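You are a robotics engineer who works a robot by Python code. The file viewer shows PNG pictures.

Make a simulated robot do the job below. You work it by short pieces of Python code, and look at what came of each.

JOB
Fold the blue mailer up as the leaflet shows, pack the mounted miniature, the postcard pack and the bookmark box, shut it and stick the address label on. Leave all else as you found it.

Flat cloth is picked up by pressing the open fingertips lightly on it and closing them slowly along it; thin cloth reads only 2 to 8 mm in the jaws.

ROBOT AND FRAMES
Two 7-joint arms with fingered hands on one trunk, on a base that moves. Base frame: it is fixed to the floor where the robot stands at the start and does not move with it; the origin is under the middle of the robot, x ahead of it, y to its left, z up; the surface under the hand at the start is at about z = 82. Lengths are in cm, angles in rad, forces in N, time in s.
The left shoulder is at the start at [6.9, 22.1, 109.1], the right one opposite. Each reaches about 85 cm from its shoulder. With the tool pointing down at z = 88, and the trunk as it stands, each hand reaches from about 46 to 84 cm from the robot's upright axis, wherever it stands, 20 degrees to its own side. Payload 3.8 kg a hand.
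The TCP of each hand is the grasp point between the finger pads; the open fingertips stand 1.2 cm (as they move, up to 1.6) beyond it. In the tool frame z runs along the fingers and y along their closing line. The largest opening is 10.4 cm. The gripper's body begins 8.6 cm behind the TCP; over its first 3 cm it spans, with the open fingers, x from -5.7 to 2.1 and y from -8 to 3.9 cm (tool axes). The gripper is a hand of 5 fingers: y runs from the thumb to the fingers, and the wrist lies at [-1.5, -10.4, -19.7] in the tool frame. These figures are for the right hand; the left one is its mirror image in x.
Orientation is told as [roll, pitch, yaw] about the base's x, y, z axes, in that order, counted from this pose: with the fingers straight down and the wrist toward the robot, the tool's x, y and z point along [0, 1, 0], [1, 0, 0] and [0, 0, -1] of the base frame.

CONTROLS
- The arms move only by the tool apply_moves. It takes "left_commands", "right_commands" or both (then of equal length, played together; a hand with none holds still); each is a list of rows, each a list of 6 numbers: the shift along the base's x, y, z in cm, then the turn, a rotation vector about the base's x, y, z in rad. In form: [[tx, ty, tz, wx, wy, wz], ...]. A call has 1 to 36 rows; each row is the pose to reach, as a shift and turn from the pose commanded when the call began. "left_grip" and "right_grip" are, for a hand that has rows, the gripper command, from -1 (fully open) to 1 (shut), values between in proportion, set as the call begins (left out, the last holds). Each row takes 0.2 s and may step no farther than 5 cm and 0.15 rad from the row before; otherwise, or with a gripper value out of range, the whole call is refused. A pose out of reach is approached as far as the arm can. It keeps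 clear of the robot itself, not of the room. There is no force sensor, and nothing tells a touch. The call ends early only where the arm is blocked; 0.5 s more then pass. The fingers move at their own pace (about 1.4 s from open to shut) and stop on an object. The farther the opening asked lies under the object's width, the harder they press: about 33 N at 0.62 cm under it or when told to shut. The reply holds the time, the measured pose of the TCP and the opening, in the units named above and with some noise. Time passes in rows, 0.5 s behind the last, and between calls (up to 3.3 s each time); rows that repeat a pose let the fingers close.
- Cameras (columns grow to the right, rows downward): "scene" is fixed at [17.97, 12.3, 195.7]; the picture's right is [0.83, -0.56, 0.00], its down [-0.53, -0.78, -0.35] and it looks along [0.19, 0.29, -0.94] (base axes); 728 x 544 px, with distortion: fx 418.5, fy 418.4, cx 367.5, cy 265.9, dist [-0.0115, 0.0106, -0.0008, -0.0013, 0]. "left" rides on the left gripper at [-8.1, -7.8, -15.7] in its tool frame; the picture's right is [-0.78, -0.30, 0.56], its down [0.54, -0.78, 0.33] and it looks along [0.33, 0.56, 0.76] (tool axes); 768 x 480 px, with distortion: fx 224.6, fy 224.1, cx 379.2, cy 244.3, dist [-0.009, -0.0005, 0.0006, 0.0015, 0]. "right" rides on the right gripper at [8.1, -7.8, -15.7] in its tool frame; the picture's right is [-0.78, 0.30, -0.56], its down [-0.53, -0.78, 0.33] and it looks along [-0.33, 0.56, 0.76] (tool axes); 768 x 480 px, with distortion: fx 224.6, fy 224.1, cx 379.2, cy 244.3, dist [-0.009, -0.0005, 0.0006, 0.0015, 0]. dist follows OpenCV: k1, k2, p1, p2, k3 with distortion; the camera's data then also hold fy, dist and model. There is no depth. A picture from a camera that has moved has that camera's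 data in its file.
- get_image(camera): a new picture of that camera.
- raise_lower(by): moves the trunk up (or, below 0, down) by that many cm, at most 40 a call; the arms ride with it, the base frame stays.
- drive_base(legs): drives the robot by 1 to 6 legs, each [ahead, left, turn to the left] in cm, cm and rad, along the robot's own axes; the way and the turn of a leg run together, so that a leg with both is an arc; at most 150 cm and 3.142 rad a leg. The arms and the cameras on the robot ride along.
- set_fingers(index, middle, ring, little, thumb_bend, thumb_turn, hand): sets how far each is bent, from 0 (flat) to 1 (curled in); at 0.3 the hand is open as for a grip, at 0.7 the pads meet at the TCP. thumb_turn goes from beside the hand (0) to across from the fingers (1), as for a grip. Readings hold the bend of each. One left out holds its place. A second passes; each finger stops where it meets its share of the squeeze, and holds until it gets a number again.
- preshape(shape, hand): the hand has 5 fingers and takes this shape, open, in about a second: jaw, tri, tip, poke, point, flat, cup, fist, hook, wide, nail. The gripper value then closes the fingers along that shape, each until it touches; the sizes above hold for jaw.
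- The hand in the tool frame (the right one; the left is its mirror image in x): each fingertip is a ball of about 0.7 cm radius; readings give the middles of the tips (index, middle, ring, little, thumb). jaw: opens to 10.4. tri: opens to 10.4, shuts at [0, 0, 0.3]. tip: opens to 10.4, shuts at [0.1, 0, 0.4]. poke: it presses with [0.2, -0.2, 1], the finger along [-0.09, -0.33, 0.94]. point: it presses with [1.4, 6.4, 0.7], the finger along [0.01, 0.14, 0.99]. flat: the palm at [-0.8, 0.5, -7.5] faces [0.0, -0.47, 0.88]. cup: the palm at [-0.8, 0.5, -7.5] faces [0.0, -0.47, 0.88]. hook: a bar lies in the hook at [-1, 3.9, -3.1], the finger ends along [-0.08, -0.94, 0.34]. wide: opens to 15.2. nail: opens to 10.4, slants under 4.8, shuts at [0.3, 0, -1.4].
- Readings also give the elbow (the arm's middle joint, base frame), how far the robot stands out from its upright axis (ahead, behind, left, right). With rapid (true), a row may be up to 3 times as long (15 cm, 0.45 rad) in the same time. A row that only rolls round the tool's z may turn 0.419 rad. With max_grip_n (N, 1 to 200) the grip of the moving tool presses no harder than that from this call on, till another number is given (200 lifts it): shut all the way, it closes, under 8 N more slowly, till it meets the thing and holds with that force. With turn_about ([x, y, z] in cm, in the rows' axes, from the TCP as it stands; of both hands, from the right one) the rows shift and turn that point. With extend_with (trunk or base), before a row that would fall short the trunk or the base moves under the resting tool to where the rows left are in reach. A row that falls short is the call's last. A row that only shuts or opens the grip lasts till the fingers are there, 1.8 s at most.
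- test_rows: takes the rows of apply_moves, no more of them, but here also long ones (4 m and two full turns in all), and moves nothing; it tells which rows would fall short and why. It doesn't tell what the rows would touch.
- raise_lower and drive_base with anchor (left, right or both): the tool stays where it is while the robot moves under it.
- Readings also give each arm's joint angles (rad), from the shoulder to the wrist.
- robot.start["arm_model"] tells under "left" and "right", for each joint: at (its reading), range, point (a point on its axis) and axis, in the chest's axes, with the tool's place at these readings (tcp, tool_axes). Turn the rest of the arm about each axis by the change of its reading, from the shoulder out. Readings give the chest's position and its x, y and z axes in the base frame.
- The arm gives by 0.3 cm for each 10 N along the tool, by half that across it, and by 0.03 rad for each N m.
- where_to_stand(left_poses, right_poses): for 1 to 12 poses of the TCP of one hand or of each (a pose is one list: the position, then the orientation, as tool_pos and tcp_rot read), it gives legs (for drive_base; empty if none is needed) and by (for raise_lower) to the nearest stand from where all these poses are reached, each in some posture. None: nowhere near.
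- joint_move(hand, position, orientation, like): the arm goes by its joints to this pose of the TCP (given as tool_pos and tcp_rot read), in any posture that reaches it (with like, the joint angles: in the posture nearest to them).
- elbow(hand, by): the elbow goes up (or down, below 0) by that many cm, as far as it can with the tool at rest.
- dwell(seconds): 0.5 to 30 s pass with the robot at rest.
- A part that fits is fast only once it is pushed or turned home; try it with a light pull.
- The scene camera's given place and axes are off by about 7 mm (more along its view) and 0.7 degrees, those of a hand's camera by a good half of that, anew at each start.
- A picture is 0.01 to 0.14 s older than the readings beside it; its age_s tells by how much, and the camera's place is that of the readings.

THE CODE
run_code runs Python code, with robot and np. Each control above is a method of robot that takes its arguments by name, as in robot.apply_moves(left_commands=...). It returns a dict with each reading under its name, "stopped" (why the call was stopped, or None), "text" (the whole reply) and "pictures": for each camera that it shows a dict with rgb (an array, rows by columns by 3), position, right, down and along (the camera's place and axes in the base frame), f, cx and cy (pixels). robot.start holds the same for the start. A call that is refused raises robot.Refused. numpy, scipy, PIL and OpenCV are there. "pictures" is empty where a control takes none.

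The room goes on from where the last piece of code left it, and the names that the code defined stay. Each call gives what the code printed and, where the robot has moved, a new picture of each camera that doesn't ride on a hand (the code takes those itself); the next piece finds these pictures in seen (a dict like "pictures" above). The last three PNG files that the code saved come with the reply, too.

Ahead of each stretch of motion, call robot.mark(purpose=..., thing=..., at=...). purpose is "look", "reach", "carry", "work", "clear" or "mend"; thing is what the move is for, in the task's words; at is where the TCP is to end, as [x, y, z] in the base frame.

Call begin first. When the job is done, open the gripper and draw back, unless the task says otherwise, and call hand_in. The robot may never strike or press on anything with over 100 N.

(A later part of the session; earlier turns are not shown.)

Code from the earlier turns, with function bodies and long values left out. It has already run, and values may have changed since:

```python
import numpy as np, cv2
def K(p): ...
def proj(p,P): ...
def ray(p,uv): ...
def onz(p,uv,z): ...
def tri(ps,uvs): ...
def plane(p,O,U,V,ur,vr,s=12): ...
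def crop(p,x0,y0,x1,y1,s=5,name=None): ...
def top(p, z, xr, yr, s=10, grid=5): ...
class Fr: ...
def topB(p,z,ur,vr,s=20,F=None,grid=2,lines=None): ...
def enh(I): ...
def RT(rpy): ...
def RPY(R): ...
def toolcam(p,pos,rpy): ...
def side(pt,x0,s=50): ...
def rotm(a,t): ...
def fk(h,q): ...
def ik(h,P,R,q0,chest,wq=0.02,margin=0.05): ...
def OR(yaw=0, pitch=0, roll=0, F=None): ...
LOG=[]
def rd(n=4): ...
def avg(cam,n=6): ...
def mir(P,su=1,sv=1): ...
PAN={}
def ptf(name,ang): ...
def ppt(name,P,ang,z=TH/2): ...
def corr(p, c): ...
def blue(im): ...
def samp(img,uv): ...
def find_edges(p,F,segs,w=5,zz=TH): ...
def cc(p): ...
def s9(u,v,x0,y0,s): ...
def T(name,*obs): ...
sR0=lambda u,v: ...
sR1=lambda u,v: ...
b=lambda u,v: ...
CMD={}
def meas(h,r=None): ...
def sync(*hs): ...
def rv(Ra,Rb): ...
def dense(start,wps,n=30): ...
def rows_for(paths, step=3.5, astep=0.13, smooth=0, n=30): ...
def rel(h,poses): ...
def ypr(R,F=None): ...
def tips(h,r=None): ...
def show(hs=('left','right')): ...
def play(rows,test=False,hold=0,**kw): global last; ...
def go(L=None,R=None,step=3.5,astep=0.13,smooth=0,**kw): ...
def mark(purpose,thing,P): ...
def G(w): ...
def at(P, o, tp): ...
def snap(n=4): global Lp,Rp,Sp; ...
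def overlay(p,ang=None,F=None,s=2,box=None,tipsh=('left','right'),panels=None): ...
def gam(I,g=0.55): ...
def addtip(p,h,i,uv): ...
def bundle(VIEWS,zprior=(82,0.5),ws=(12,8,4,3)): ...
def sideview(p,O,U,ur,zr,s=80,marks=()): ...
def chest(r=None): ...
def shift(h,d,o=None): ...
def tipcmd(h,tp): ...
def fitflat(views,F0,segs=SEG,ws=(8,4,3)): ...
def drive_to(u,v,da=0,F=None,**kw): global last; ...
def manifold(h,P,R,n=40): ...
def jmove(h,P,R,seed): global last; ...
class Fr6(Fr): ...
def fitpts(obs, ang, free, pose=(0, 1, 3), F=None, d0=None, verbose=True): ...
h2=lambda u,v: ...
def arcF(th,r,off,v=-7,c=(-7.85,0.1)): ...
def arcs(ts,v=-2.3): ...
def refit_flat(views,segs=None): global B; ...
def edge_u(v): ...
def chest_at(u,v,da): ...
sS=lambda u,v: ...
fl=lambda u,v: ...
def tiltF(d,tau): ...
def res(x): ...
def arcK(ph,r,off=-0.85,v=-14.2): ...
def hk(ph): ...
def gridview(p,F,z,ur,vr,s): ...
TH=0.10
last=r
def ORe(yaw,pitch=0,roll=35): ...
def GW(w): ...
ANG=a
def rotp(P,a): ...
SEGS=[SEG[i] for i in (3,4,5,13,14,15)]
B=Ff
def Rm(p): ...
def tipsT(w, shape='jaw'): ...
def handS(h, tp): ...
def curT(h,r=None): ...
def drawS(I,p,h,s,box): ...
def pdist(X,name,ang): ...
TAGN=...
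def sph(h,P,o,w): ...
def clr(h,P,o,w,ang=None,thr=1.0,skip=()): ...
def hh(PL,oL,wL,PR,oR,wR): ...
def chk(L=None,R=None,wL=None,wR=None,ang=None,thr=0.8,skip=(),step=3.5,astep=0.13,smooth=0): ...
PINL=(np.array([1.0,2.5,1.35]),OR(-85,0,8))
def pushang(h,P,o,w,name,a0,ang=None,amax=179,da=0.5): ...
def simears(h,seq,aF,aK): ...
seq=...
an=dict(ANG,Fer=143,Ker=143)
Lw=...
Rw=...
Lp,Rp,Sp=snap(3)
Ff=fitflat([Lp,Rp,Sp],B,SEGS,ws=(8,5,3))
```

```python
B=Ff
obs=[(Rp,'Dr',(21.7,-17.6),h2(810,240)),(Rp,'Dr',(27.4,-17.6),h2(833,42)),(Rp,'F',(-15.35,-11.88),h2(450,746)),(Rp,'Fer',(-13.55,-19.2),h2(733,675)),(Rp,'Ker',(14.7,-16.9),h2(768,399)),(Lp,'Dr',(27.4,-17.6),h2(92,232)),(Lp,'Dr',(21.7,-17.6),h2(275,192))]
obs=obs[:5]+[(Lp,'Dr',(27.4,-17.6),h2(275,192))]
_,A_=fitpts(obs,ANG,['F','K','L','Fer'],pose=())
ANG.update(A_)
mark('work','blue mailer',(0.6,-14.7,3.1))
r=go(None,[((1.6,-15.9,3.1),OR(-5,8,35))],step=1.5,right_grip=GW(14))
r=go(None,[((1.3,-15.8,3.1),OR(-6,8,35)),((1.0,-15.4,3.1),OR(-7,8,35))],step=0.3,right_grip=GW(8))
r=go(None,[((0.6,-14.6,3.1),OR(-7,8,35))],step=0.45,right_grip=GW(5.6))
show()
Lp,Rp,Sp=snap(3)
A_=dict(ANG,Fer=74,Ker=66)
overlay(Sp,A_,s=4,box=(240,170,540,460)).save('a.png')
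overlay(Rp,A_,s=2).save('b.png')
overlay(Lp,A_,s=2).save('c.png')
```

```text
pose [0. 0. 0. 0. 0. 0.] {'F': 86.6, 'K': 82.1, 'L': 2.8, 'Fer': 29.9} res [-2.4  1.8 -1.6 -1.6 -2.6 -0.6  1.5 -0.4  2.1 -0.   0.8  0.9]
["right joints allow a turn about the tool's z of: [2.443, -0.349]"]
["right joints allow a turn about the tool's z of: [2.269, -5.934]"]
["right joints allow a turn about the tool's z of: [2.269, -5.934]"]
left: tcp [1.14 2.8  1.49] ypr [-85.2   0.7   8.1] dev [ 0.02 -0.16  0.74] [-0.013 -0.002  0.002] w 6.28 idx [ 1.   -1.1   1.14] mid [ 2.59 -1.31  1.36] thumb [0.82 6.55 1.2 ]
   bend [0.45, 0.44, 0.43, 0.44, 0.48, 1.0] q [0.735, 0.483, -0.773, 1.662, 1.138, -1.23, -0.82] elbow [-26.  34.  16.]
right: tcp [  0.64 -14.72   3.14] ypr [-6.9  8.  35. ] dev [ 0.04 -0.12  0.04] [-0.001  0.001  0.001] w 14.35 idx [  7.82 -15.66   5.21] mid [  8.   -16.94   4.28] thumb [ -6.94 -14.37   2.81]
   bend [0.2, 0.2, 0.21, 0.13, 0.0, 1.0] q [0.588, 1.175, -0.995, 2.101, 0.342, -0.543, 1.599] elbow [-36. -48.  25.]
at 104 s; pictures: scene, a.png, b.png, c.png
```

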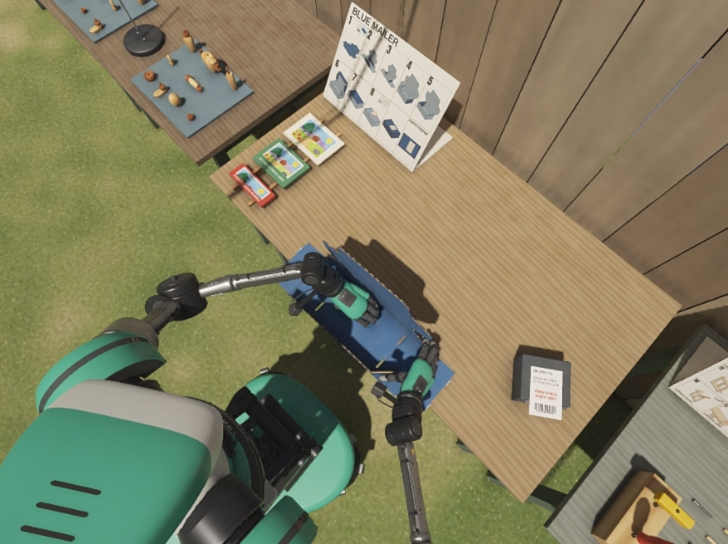

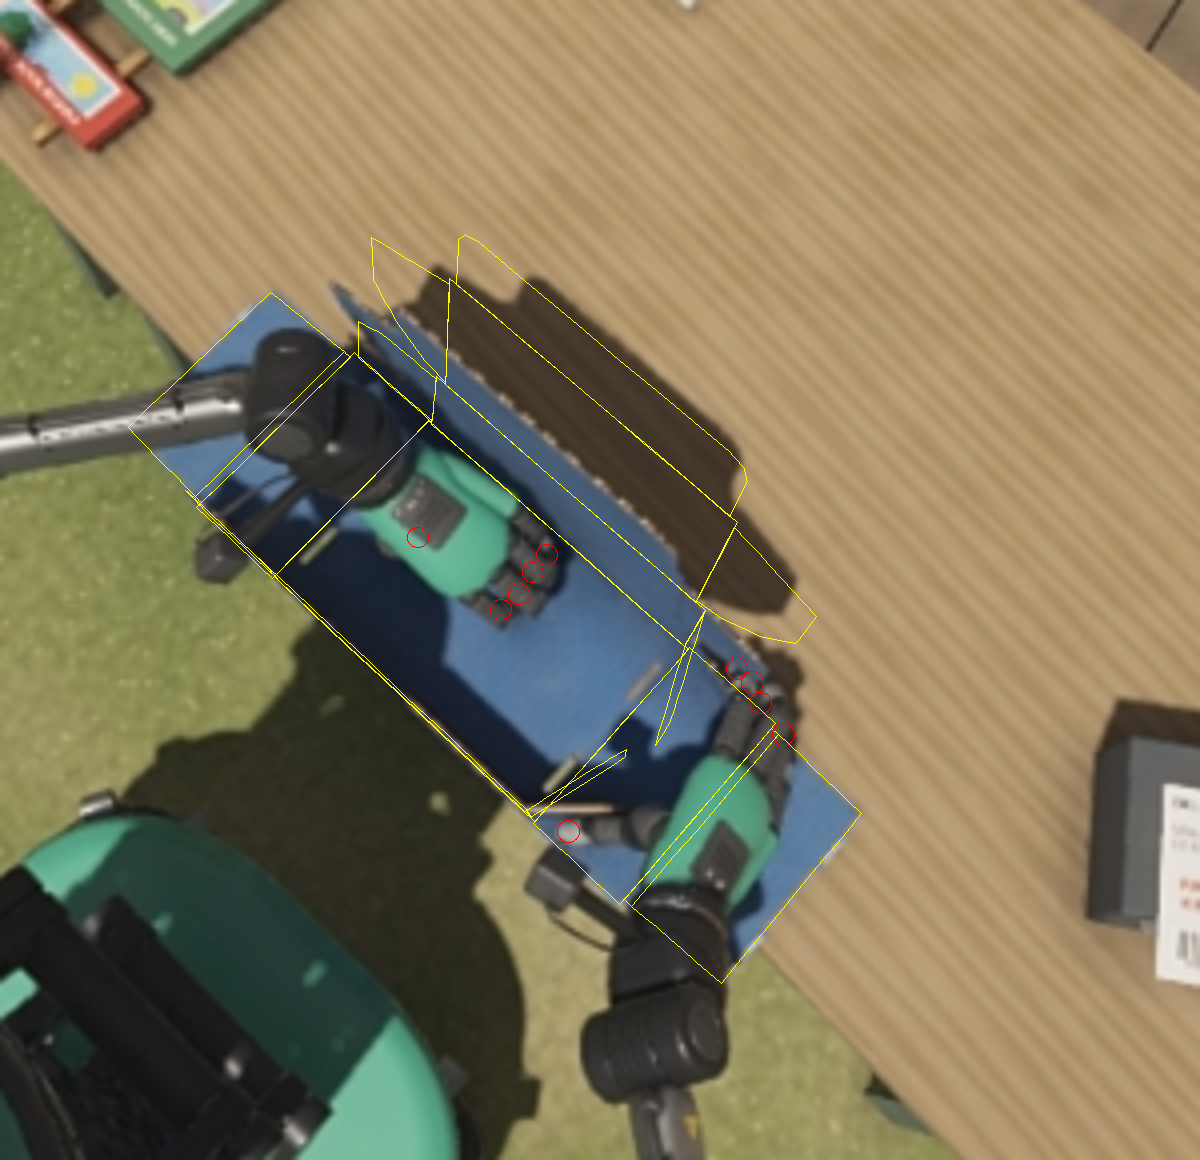

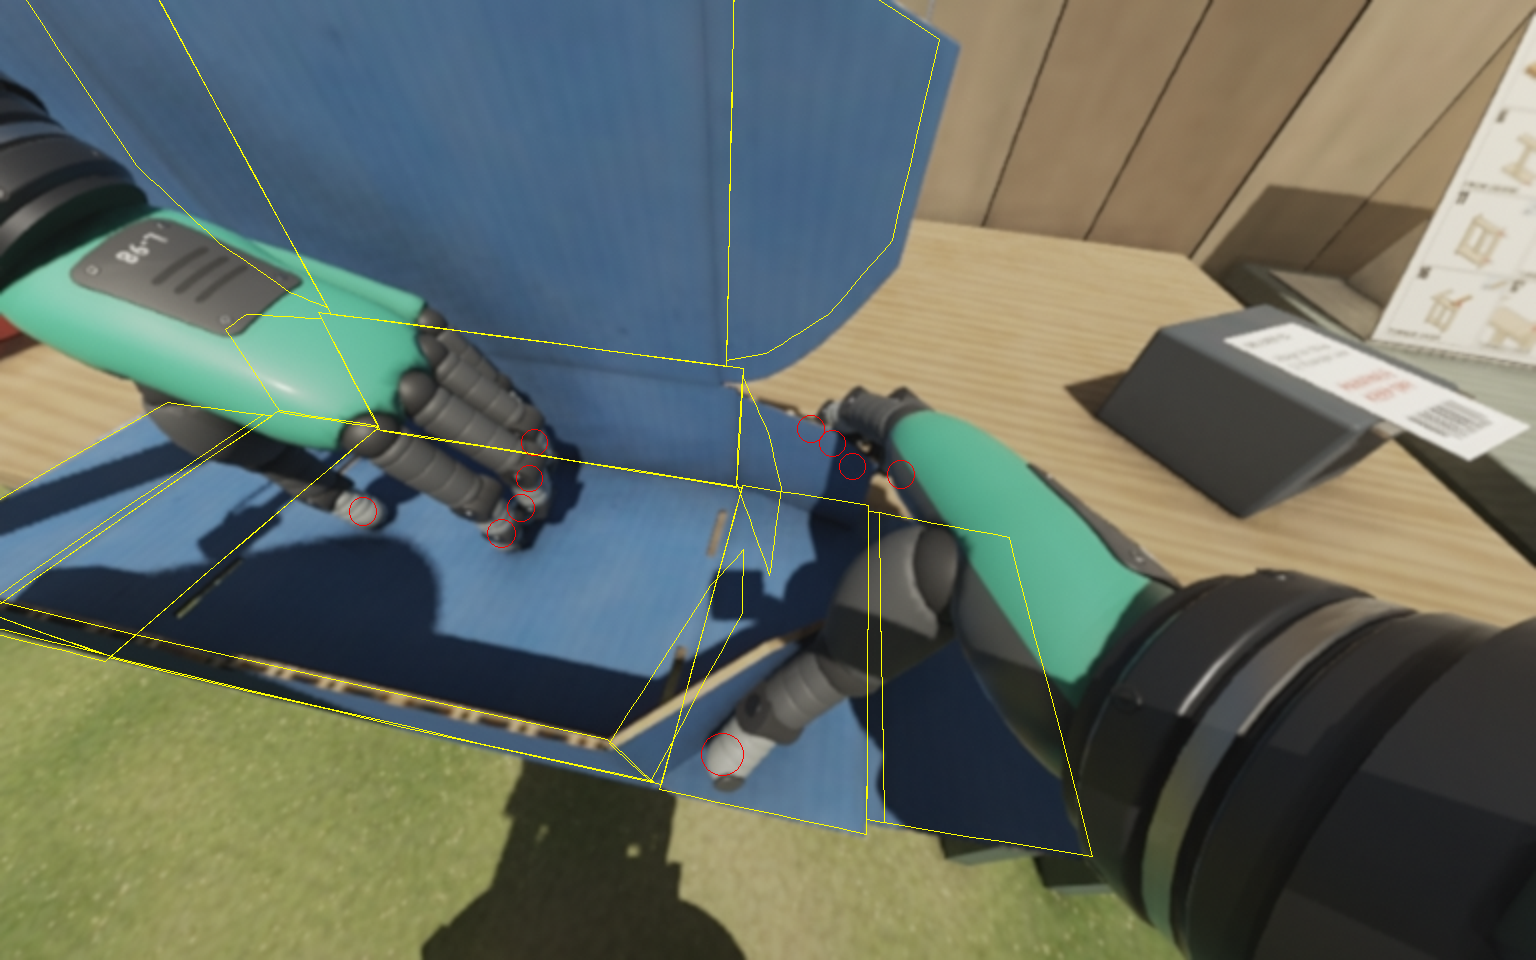

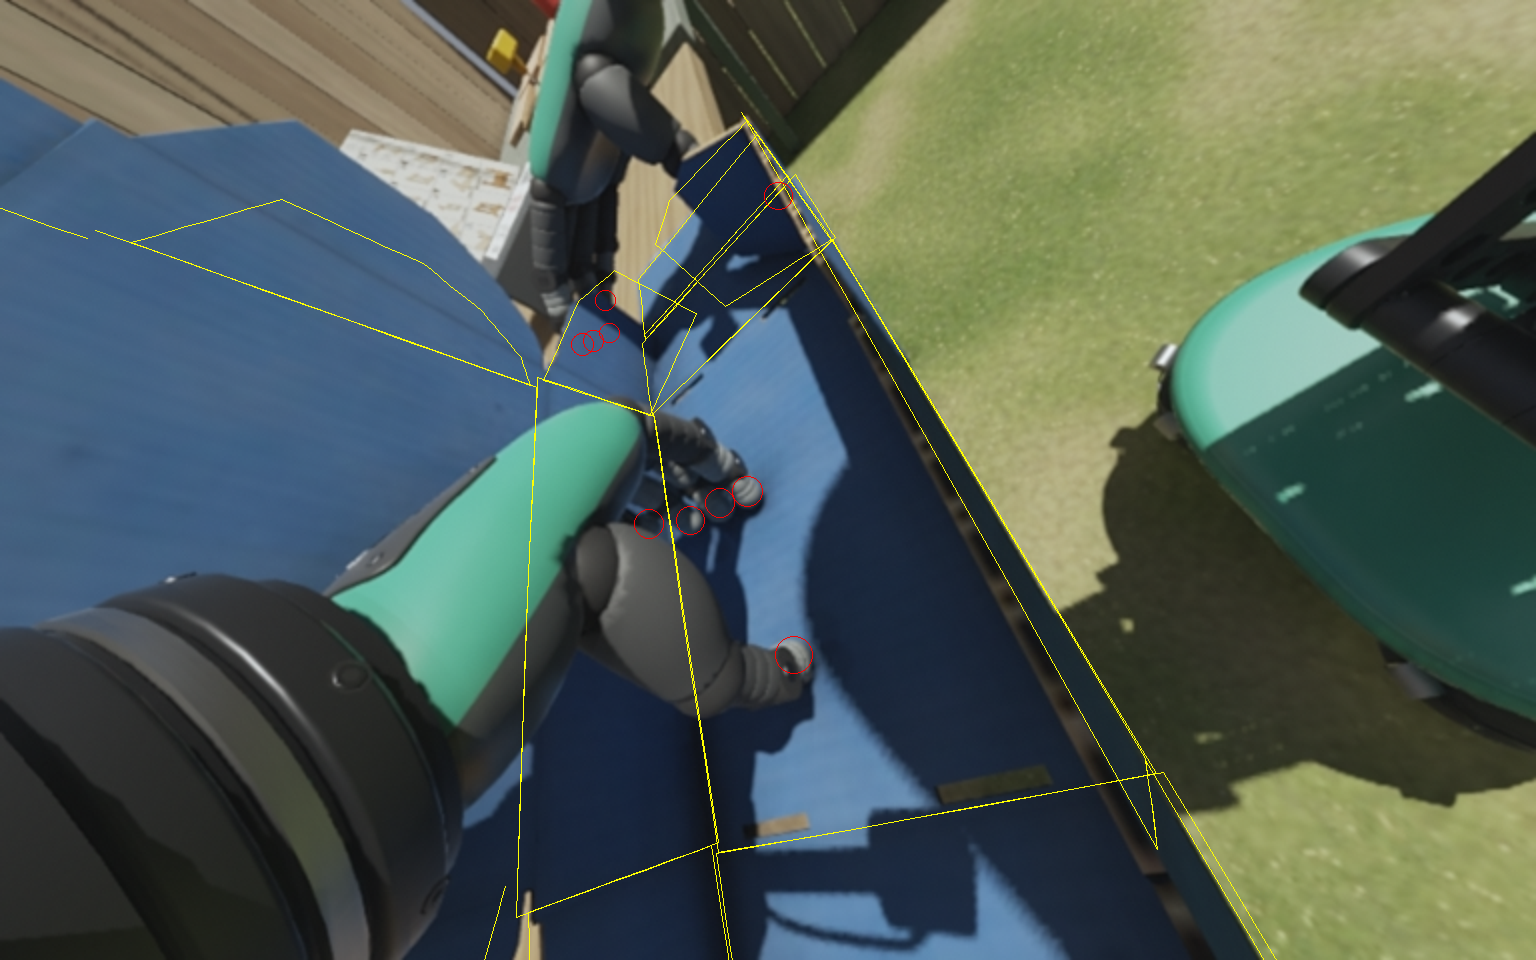

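```python
for r_ in LOG[-3:]: print(r_['time_s'],r_['right_grip_width'],r_['right_bend'],r_['stopped'])
print(LOG[-1]['text'])
Lp,Rp,Sp=snap(2)
overlay(Rp,None,s=2).save('b.png')
```

```text
102.2 14.53 [0.21, 0.2, 0.19, 0.11, 0.0, 1.0] None
103.3 14.35 [0.2, 0.2, 0.21, 0.13, 0.0, 1.0] None
104.1 14.35 [0.2, 0.2, 0.21, 0.13, 0.0, 1.0] None
time_s: 104.1
left_tool_pos: [29.79, 38.43, 83.6]
left_tcp_rot: [0.141, -0.013, -1.258]
left_grip_width: 6.28
left_shape: jaw
left_bend: [0.45, 0.44, 0.43, 0.44, 0.48, 1.0]
left_fingertips: [[-0.51, 3.87, 0.33], [1.07, 4.22, 0.34], [2.78, 4.15, 0.01], [4.23, 4.41, -1.31], [-0.04, -3.77, 0.24]]
left_joint angles: [0.735, 0.483, -0.773, 1.662, 1.138, -1.23, -0.82]
left_elbow: [-3.96, 62.32, 97.68]
right_tool_pos: [33.3, 21.26, 85.25]
right_tcp_rot: [0.61, -0.139, 0.109]
right_grip_width: 14.35
right_shape: wide
right_bend: [0.2, 0.2, 0.21, 0.13, 0.0, 1.0]
right_fingertips: [[0.54, 7.46, -0.9], [-1.04, 7.66, -0.82], [-2.65, 7.24, -0.76], [-4.27, 6.89, -2.76], [-0.05, -7.54, -0.92]]
right_joint angles: [0.588, 1.175, -0.995, 2.101, 0.342, -0.543, 1.599]
right_elbow: [5.68, -19.75, 106.71]
right joints allow a turn about the tool's z of: [2.269, -5.934]
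trunk travel left (down, up): [-25.7, 19.9]
robot x, y, heading: [-17.06, 24.05, 0.229]
stands out: [56.8, 37.7, 41.7, 55.6]
chest position: [-17.11, 24.26, 118.63]
chest axes: [[0.9674, 0.2312, -0.1037], [-0.2324, 0.9726, 0.0003], [0.1009, 0.0238, 0.9946]]
at 104 s; pictures: b.png
```

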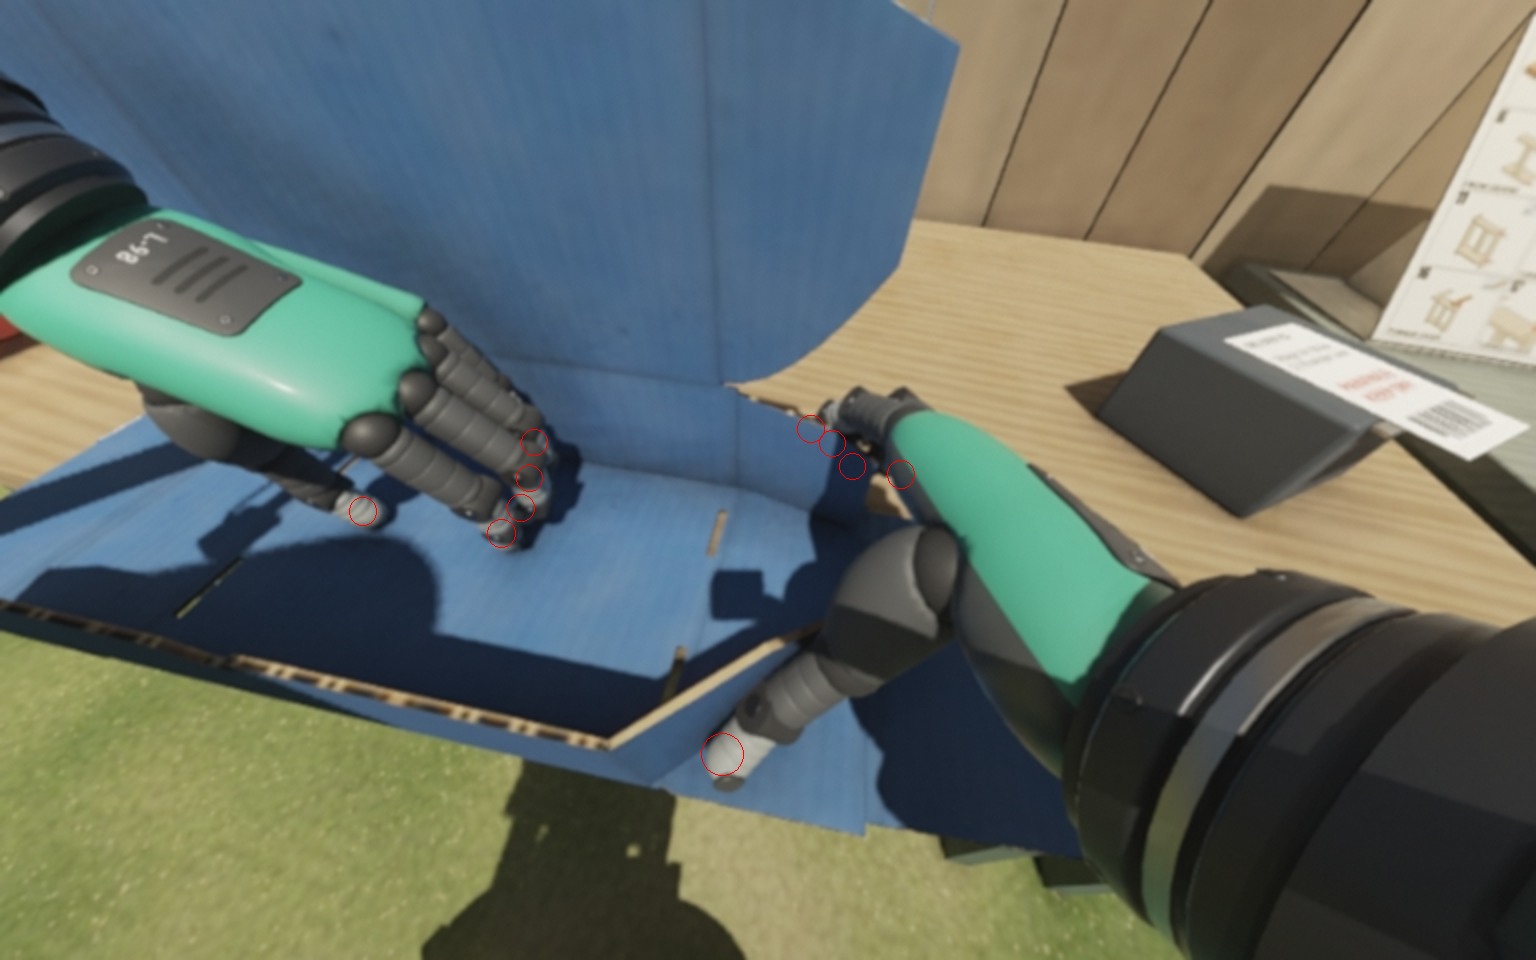

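```python
mark('work','blue mailer',(0.6,-14.7,3.1))
r=robot.set_fingers(index=0.48,middle=0.48,ring=0.48,little=0.48,thumb_bend=0.48,thumb_turn=1,hand='right'); last=r; LOG.append(r)
print(r['stopped'],r['time_s']); show()
Lp,Rp,Sp=snap(3)
A_=dict(ANG,Fer=74,Ker=66,K=90,F=90)
overlay(Sp,A_,s=4,box=(240,170,540,460)).save('a.png')
overlay(Rp,A_,s=2).save('b.png')
overlay(Lp,A_,s=2).save('c.png')
```

```text
None 105.4
left: tcp [0.93 2.82 1.32] ypr [-85.4   0.8   7.8] dev [-0.19 -0.14  0.57] [-0.014  0.001 -0.001] w 6.38 idx [ 0.61 -1.15  0.95] mid [ 2.37 -1.3   1.19] thumb [0.6  6.78 1.14]
   bend [0.46, 0.43, 0.43, 0.44, 0.47, 0.99] q [0.733, 0.483, -0.771, 1.662, 1.143, -1.232, -0.824] elbow [-26.  34.  16.]
right: tcp [  0.62 -14.68   3.18] ypr [-6.8  8.2 34.9] dev [ 0.02 -0.08  0.08] [-0.002 -0.003  0.004] w 12.71 idx [  7.27 -15.19   4.79] mid [  4.53 -15.86   2.78] thumb [ -6.74 -13.35   3.  ]
   bend [0.26, 0.45, 0.5, 0.46, 0.12, 0.94] q [0.59, 1.176, -0.997, 2.1, 0.344, -0.539, 1.593] elbow [-36. -48.  25.]
at 106 s; pictures: scene, a.png, b.png, c.png
```

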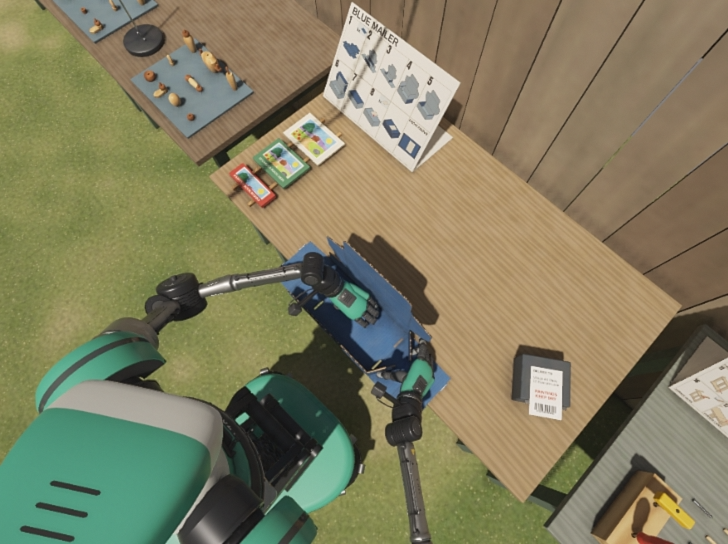

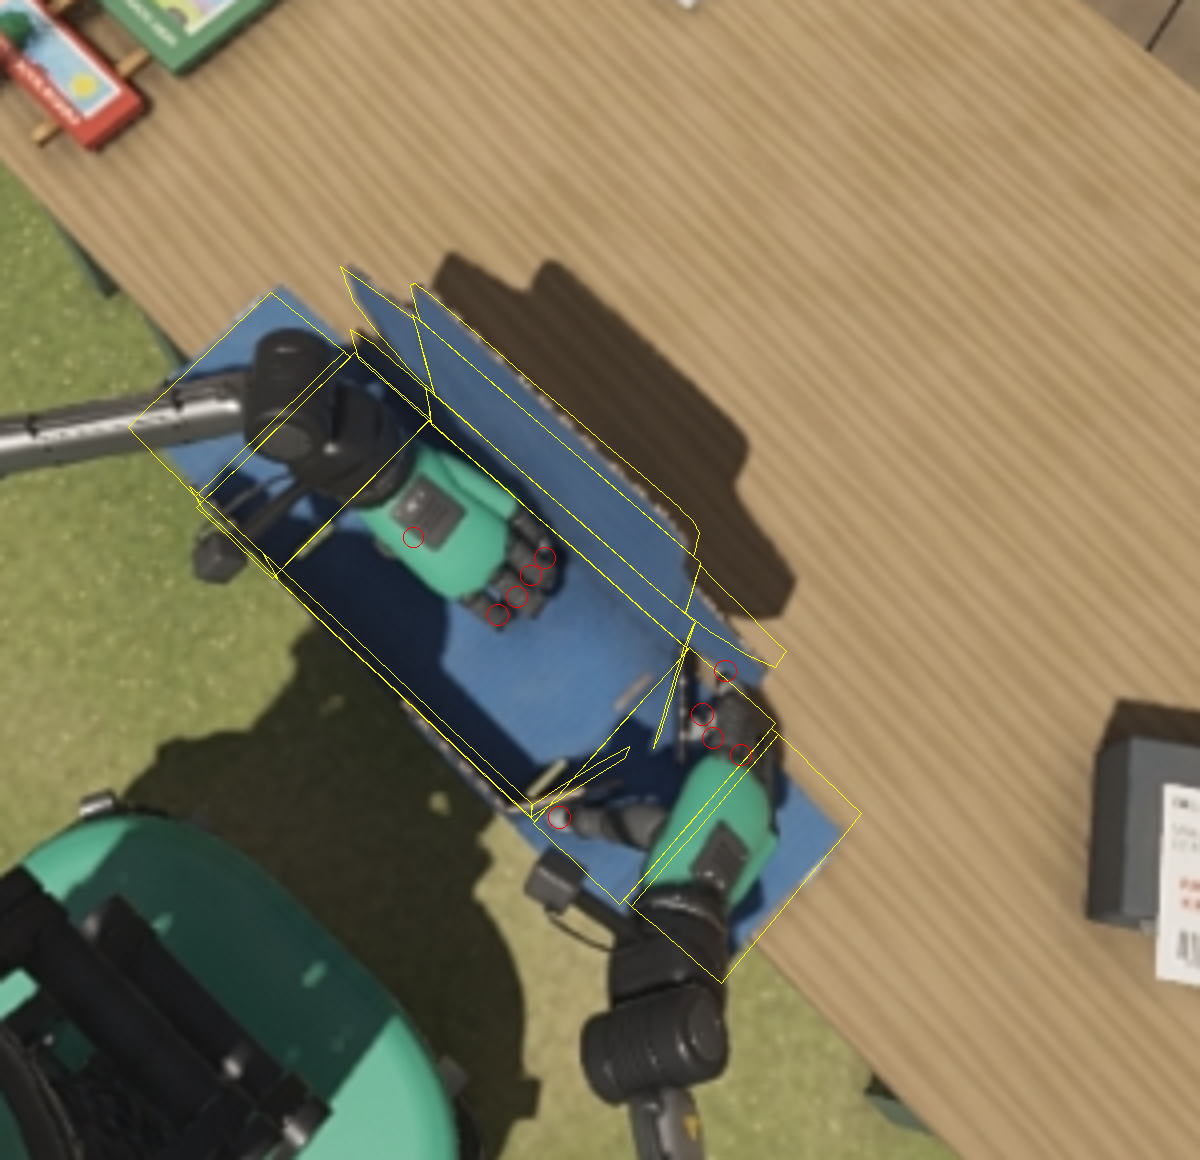

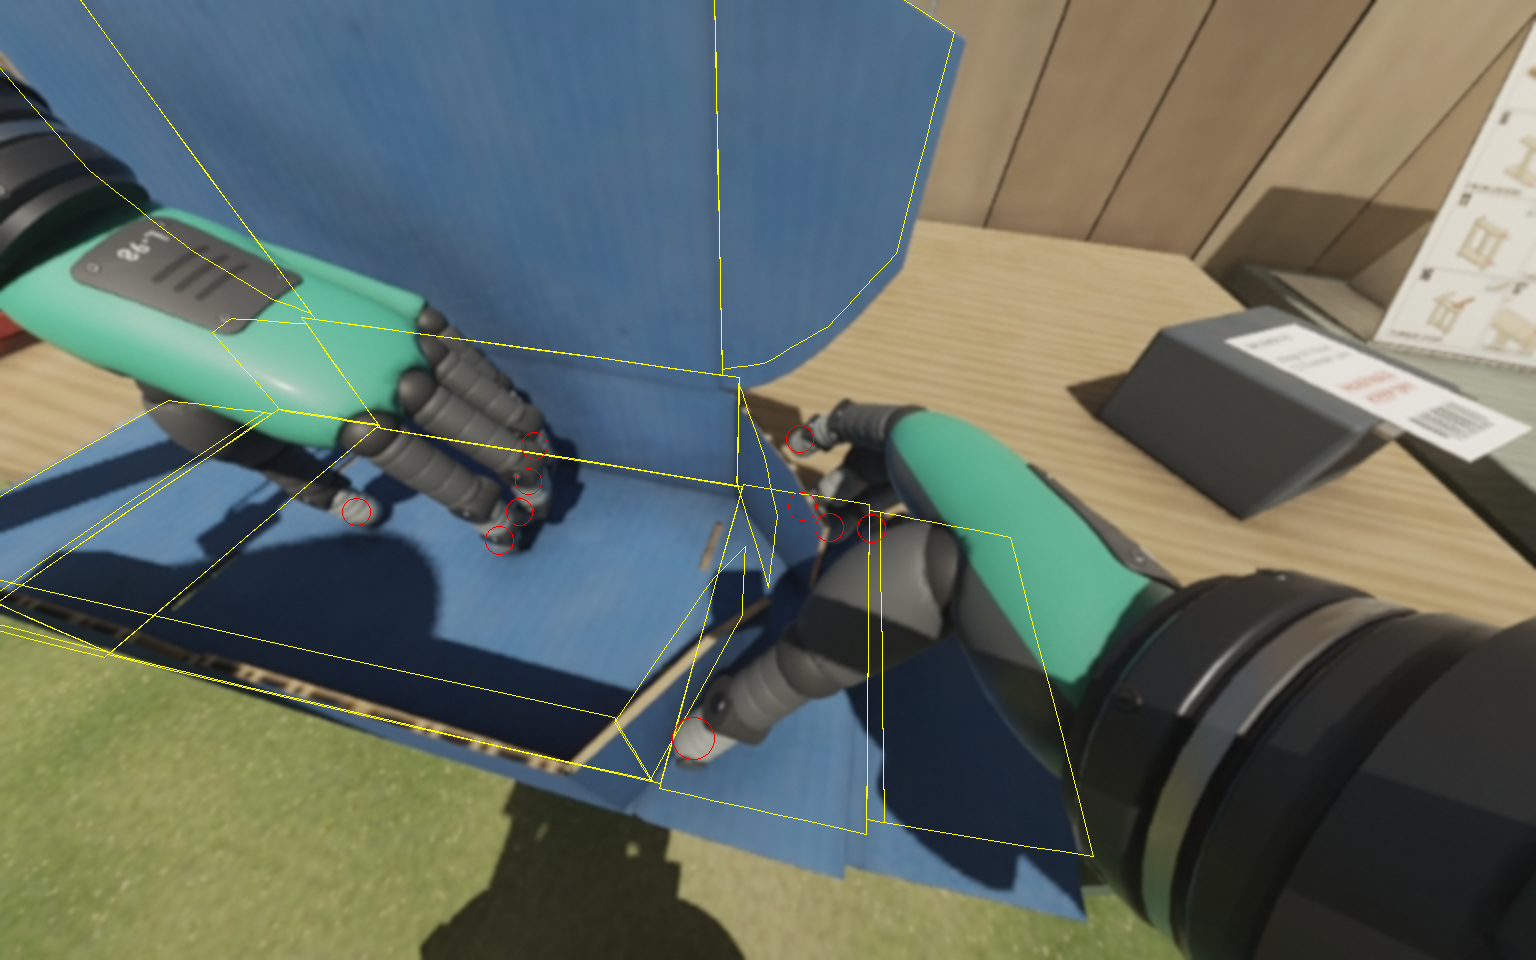

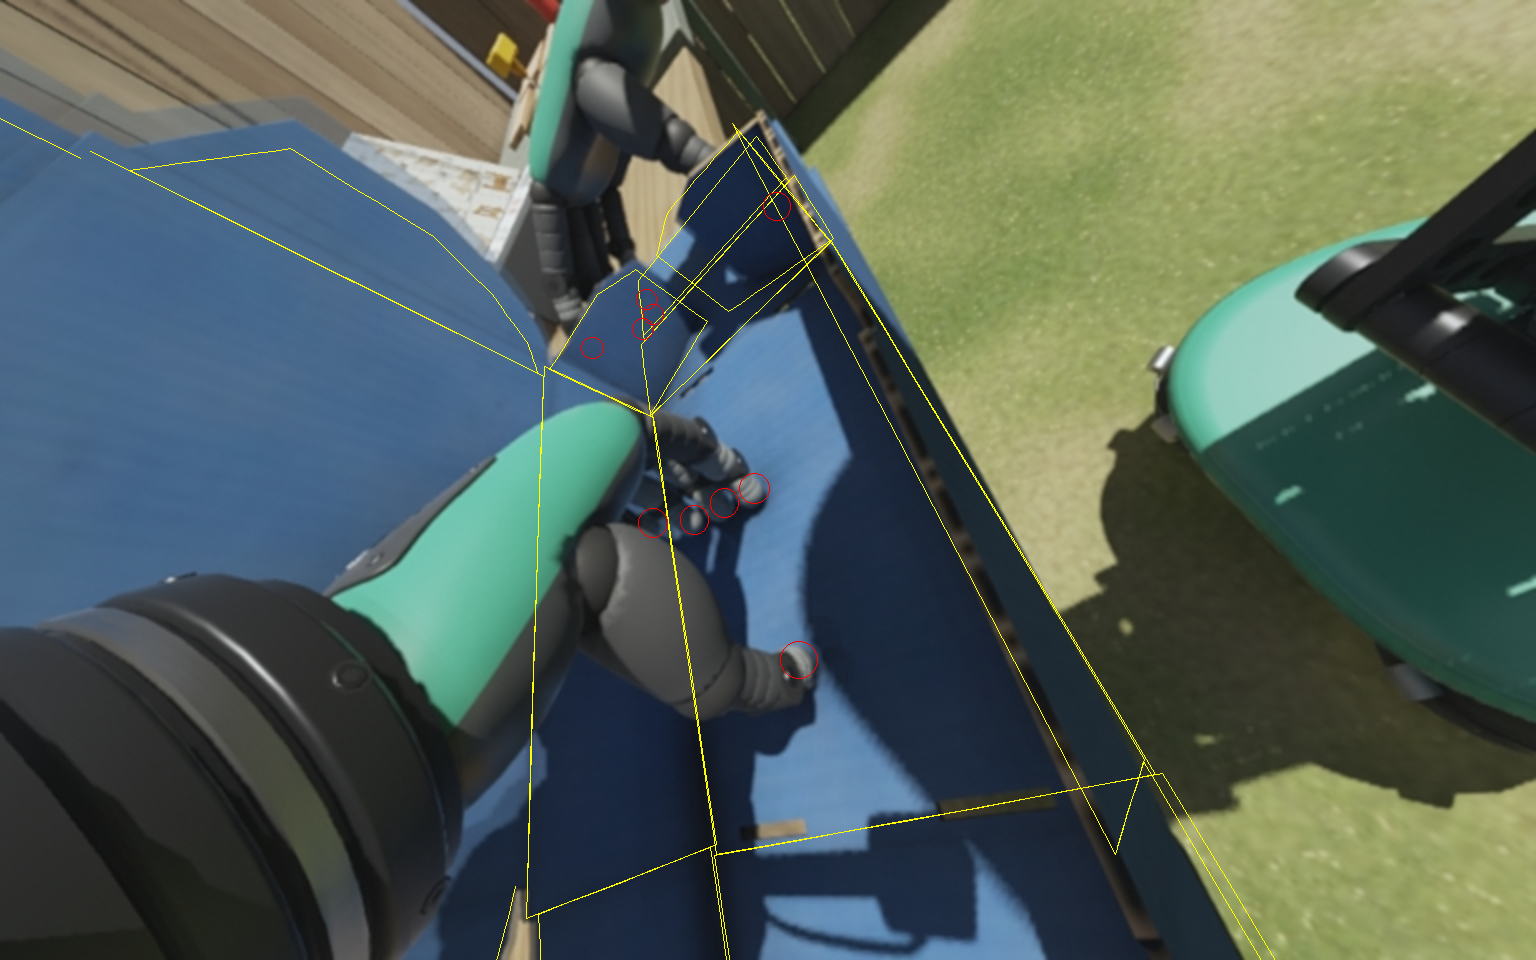

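```python
r=robot.dwell(seconds=0.5); last=r; show()
Lp,Rp,Sp=snap(3)
Ff=fitflat([Lp,Rp,Sp],B,SEGS,ws=(25,12,6,3)); print(np.round(B.l(Ff.o),2),np.degrees(Ff.a-B.a))
A_=dict(ANG,Fer=66,Ker=55,K=88,F=87)
overlay(Sp,A_,F=Ff,s=4,box=(240,170,540,460)).save('a.png')
overlay(Rp,A_,F=Ff,s=2).save('b.png')
overlay(Lp,A_,F=Ff,s=2).save('c.png')
```

```text
left: tcp [0.94 2.81 1.32] ypr [-85.5   0.8   7.8] dev [-0.18 -0.15  0.57] [-0.014  0.002 -0.002] w 6.39 idx [ 0.63 -1.17  0.96] mid [ 2.38 -1.32  1.19] thumb [0.65 6.89 1.11]
   bend [0.46, 0.43, 0.43, 0.44, 0.47, 0.99] q [0.733, 0.483, -0.771, 1.662, 1.143, -1.232, -0.824] elbow [-26.  34.  16.]
right: tcp [  0.6  -14.71   3.14] ypr [-6.8  8.2 34.9] dev [ 0.   -0.11  0.04] [-0.002 -0.003  0.004] w 12.6 idx [  7.26 -15.21   4.75] mid [  3.33 -15.72   2.57] thumb [ -6.61 -13.26   3.12]
   bend [0.26, 0.54, 0.48, 0.48, 0.17, 0.89] q [0.59, 1.176, -0.997, 2.1, 0.344, -0.539, 1.595] elbow [-36. -48.  25.]
[2, 4, 16] 0.8674056236601498
[-0.17  0.21  0.  ] -2.0045830808832688
at 107 s; pictures: scene, a.png, b.png, c.png
```

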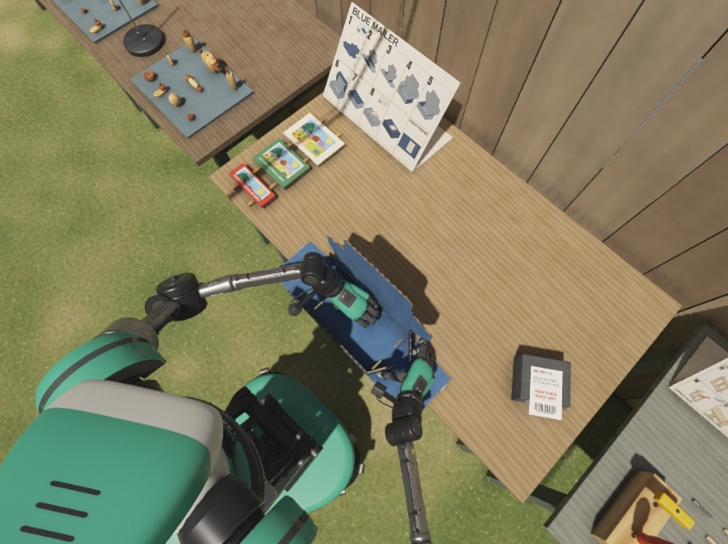

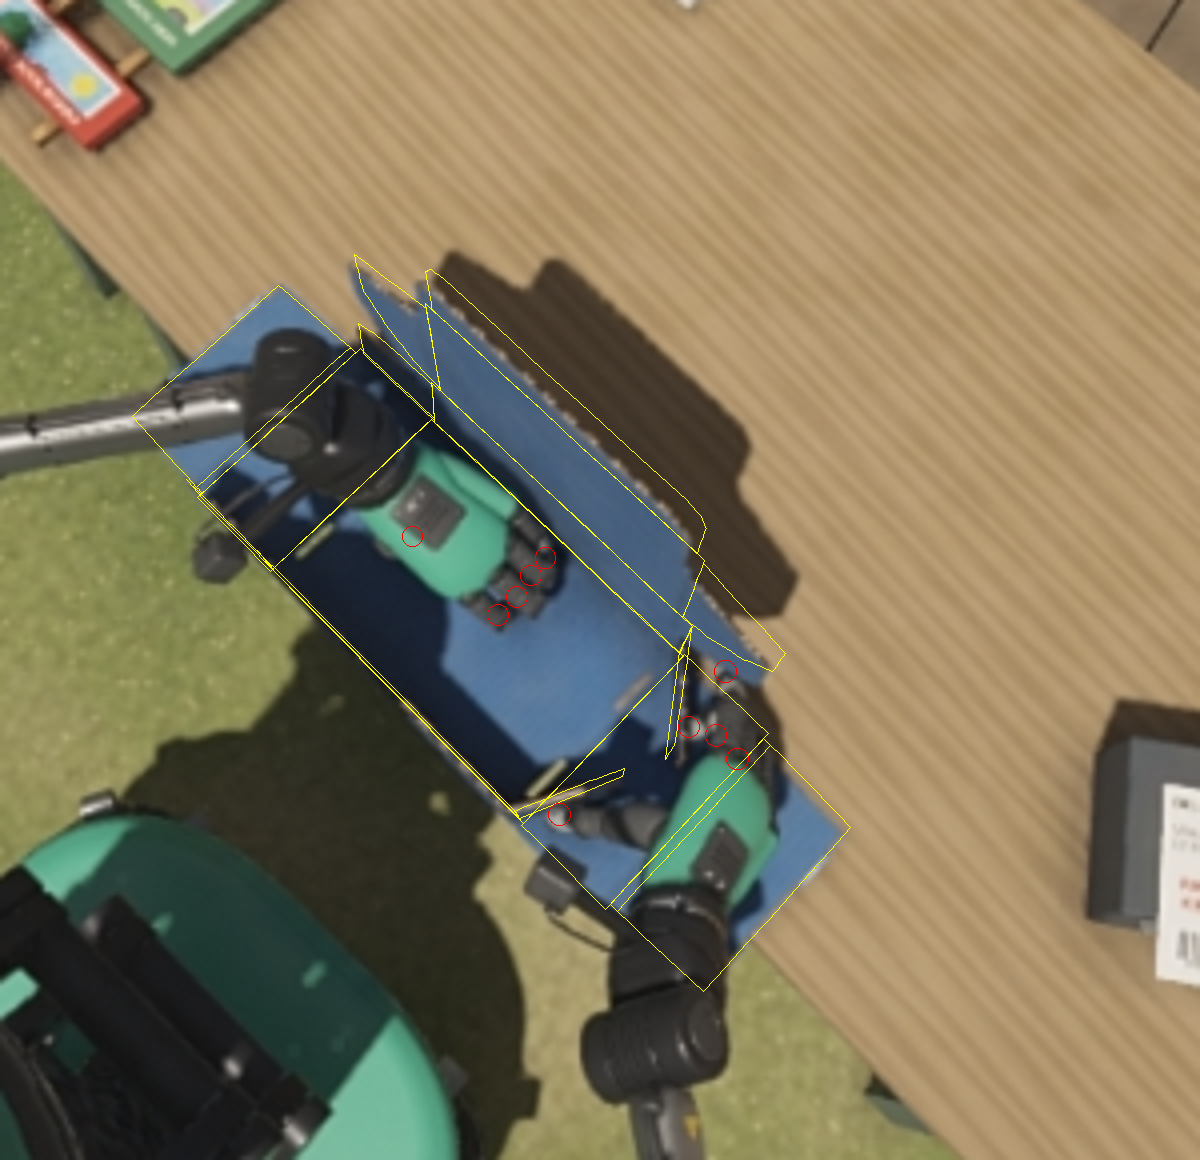

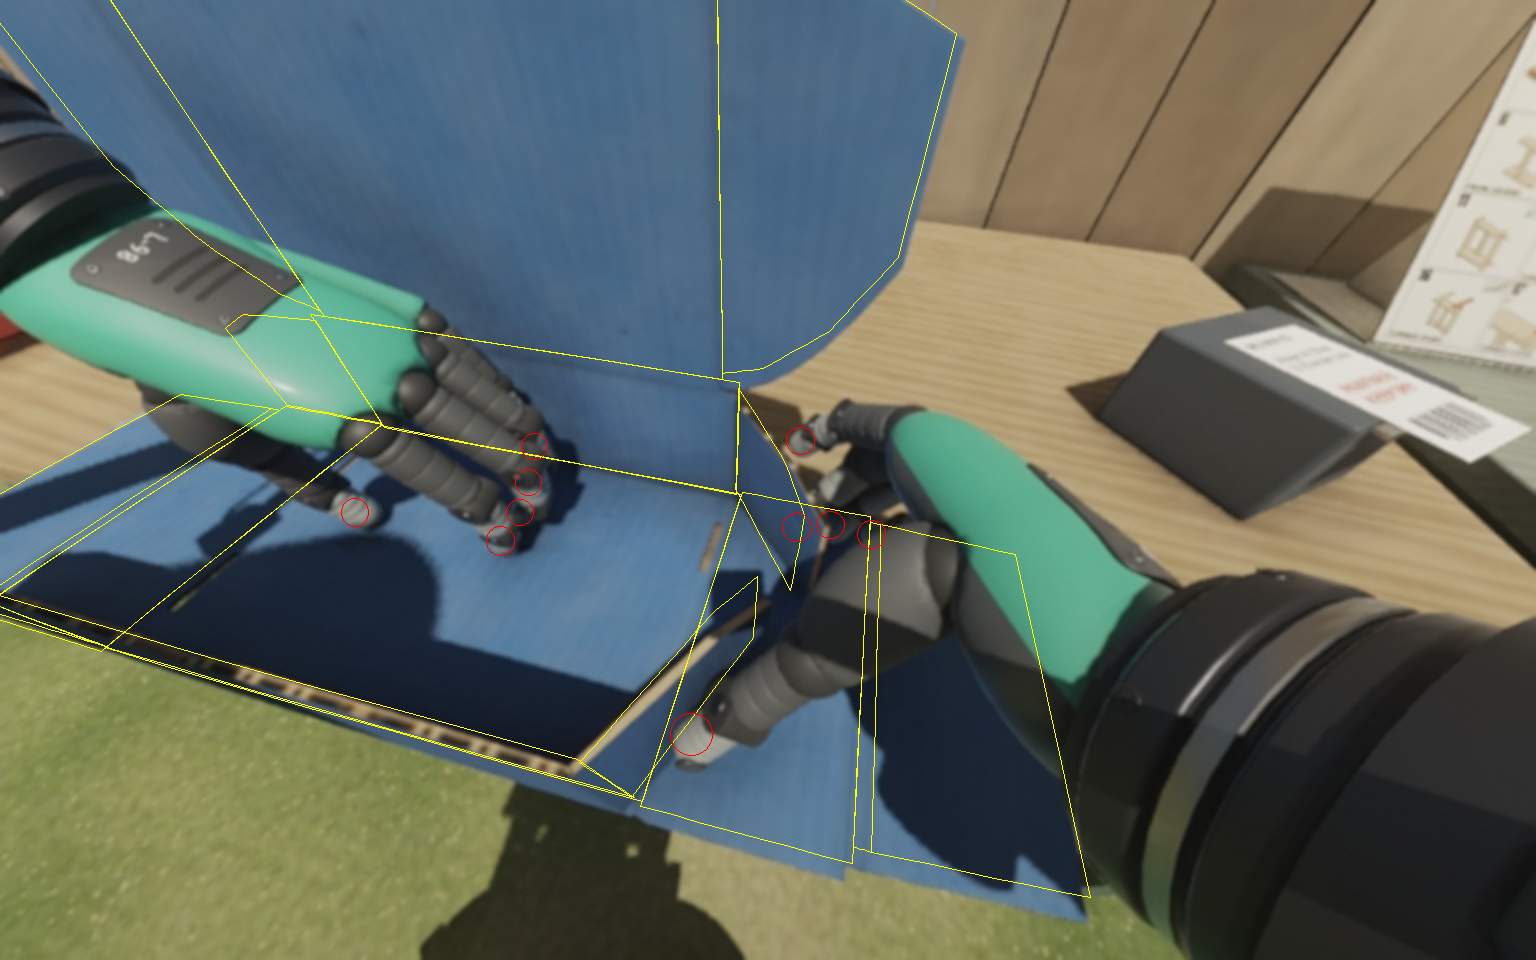

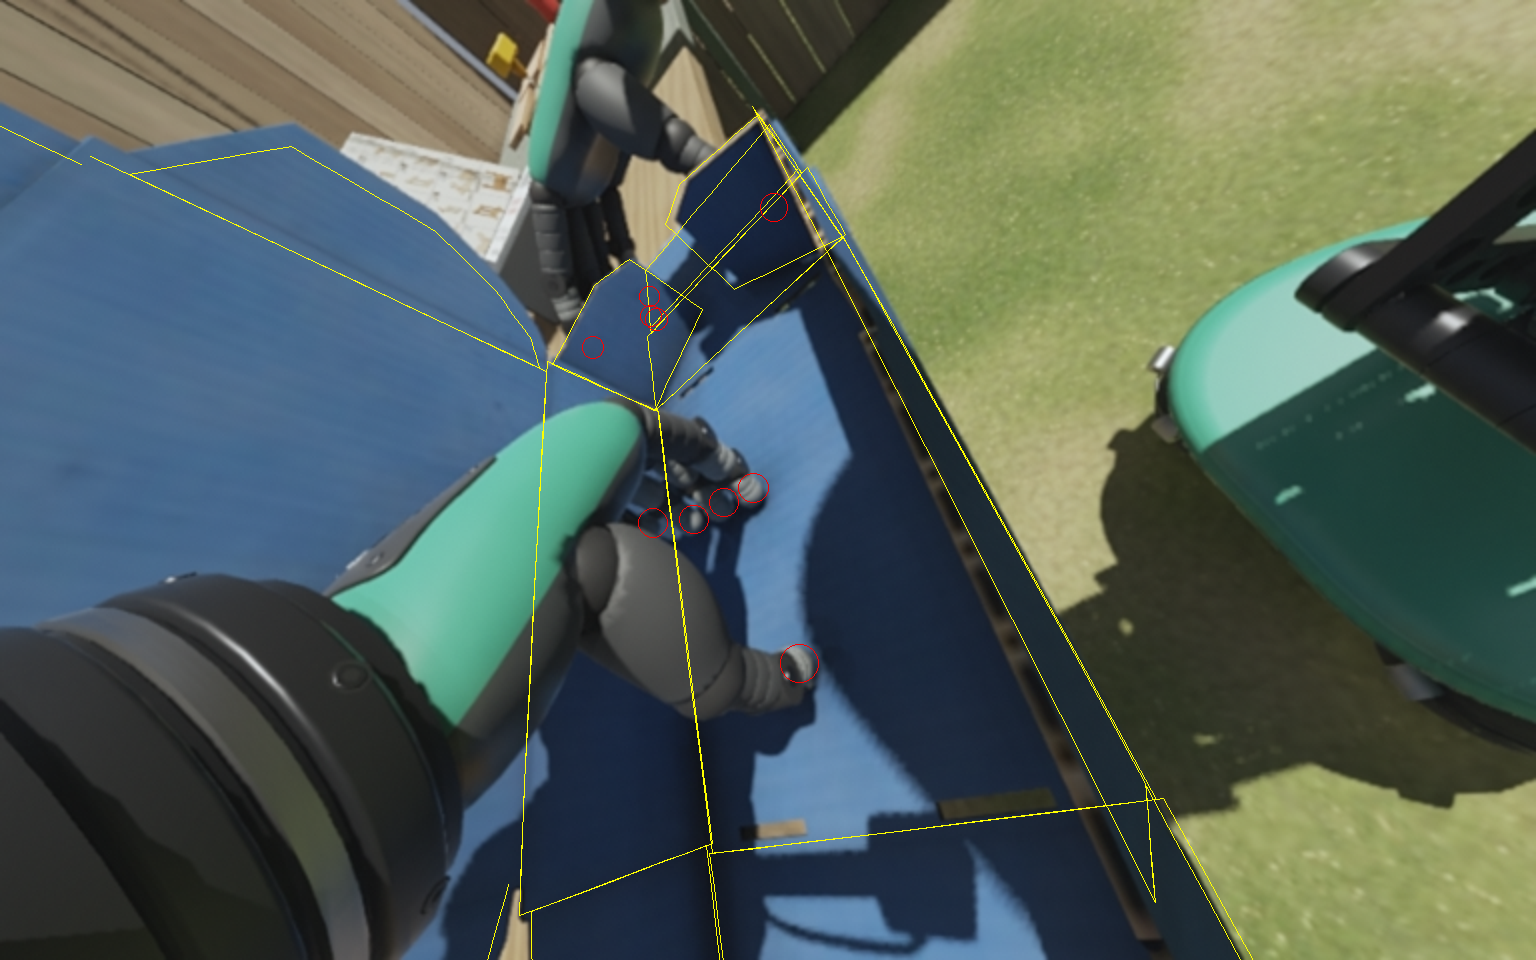

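```python
obs=[(Rp,'Or',(-7.9,-19.78),h2(845,879)),(Rp,'Ir',(-7.15,-27.7),h2(1087,920)),(Rp,'base',(4.15,-11.55),h2(711,547)),(Lp,'base',(4.15,11.55),h2(774,829)),(Lp,'base',(-4.15,11.55),h2(995,805)),(Sp,'Il',(7.15,27.7),s9(282,284,240,170,4)),(Sp,'Ir',(7.15,-27.7),s9(848,830,240,170,4))]
Ff,_=fitpts(obs,ANG,[]); B=Fr(Ff.o[0],Ff.o[1],np.arctan2(Ff.R[1,0],Ff.R[0,0]),B.o[2]); show()
mark('work','blue mailer',(0.7,-15.2,3.1))
r=go(None,[((0.7,-15.3,3.1),OR(1,8,35))],step=0.5,astep=0.05)
r=robot.set_fingers(index=0.48,middle=0.48,ring=0.48,little=0.48,thumb_bend=0.48,thumb_turn=1,hand='right'); last=r; LOG.append(r)
print(r['stopped'],r['time_s']); show()
Lp,Rp,Sp=snap(3)
A_=dict(ANG,Fer=66,Ker=55,K=88,F=87)
overlay(Sp,A_,s=4,box=(240,170,540,460)).save('a.png')
overlay(Rp,A_,s=2).save('b.png')
overlay(Lp,A_,s=2).save('c.png')
```

```text
pose [-0.3   0.39  0.   -3.01  0.    0.  ] {} res [-1.6 -0.1 -0.6 -0.1 -0.1 -1.4  0.  -0.6  0.3 -1.6  0.  -0.5 -1.   0.8]
left: tcp [1.11 2.47 1.32] ypr [-82.5   0.8   7.8] dev [-0.17 -0.16  0.57] [-0.014  0.002 -0.002] w 6.39 idx [ 1.   -1.51  0.96] mid [ 2.76 -1.57  1.19] thumb [0.6  6.54 1.11]
   bend [0.46, 0.43, 0.43, 0.44, 0.47, 0.99] q [0.733, 0.483, -0.771, 1.662, 1.143, -1.232, -0.824] elbow [-28.  32.  16.]
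right: tcp [  1.69 -15.03   3.14] ypr [-3.7  8.2 34.9] dev [ 0.01 -0.11  0.04] [-0.002 -0.003  0.004] w 12.6 idx [  8.36 -15.19   4.75] mid [  4.47 -15.9    2.57] thumb [ -5.59 -13.97   3.12]
   bend [0.26, 0.54, 0.48, 0.48, 0.17, 0.89] q [0.59, 1.176, -0.997, 2.1, 0.344, -0.539, 1.595] elbow [-33. -51.  25.]
["right joints allow a turn about the tool's z of: [2.443, -0.349]"]
None 109.2
left: tcp [1.05 2.44 1.31] ypr [-82.5   0.9   7.7] dev [-0.23 -0.19  0.56] [-0.016  0.004 -0.002] w 6.54 idx [ 0.95 -1.64  0.79] mid [ 2.7  -1.6   1.18] thumb [0.57 6.58 1.07]
   bend [0.45, 0.43, 0.43, 0.44, 0.46, 0.99] q [0.733, 0.483, -0.771, 1.662, 1.145, -1.234, -0.824] elbow [-28.  32.  16.]
right: tcp [  0.77 -15.69   3.27] ypr [ 0.7  8.1 34.8] dev [ 0.07 -0.39  0.17] [-0.004 -0.001 -0.006] w 4.83 idx [  3.47 -15.01   3.74] mid [  4.19 -16.29   2.79] thumb [ -2.68 -15.49   2.57]
   bend [0.54, 0.5, 0.48, 0.48, 0.5, 1.0] q [0.634, 1.23, -1.042, 2.098, 0.459, -0.447, 1.482] elbow [-33. -51.  26.]
at 109 s; pictures: scene, a.png, b.png, c.png
```

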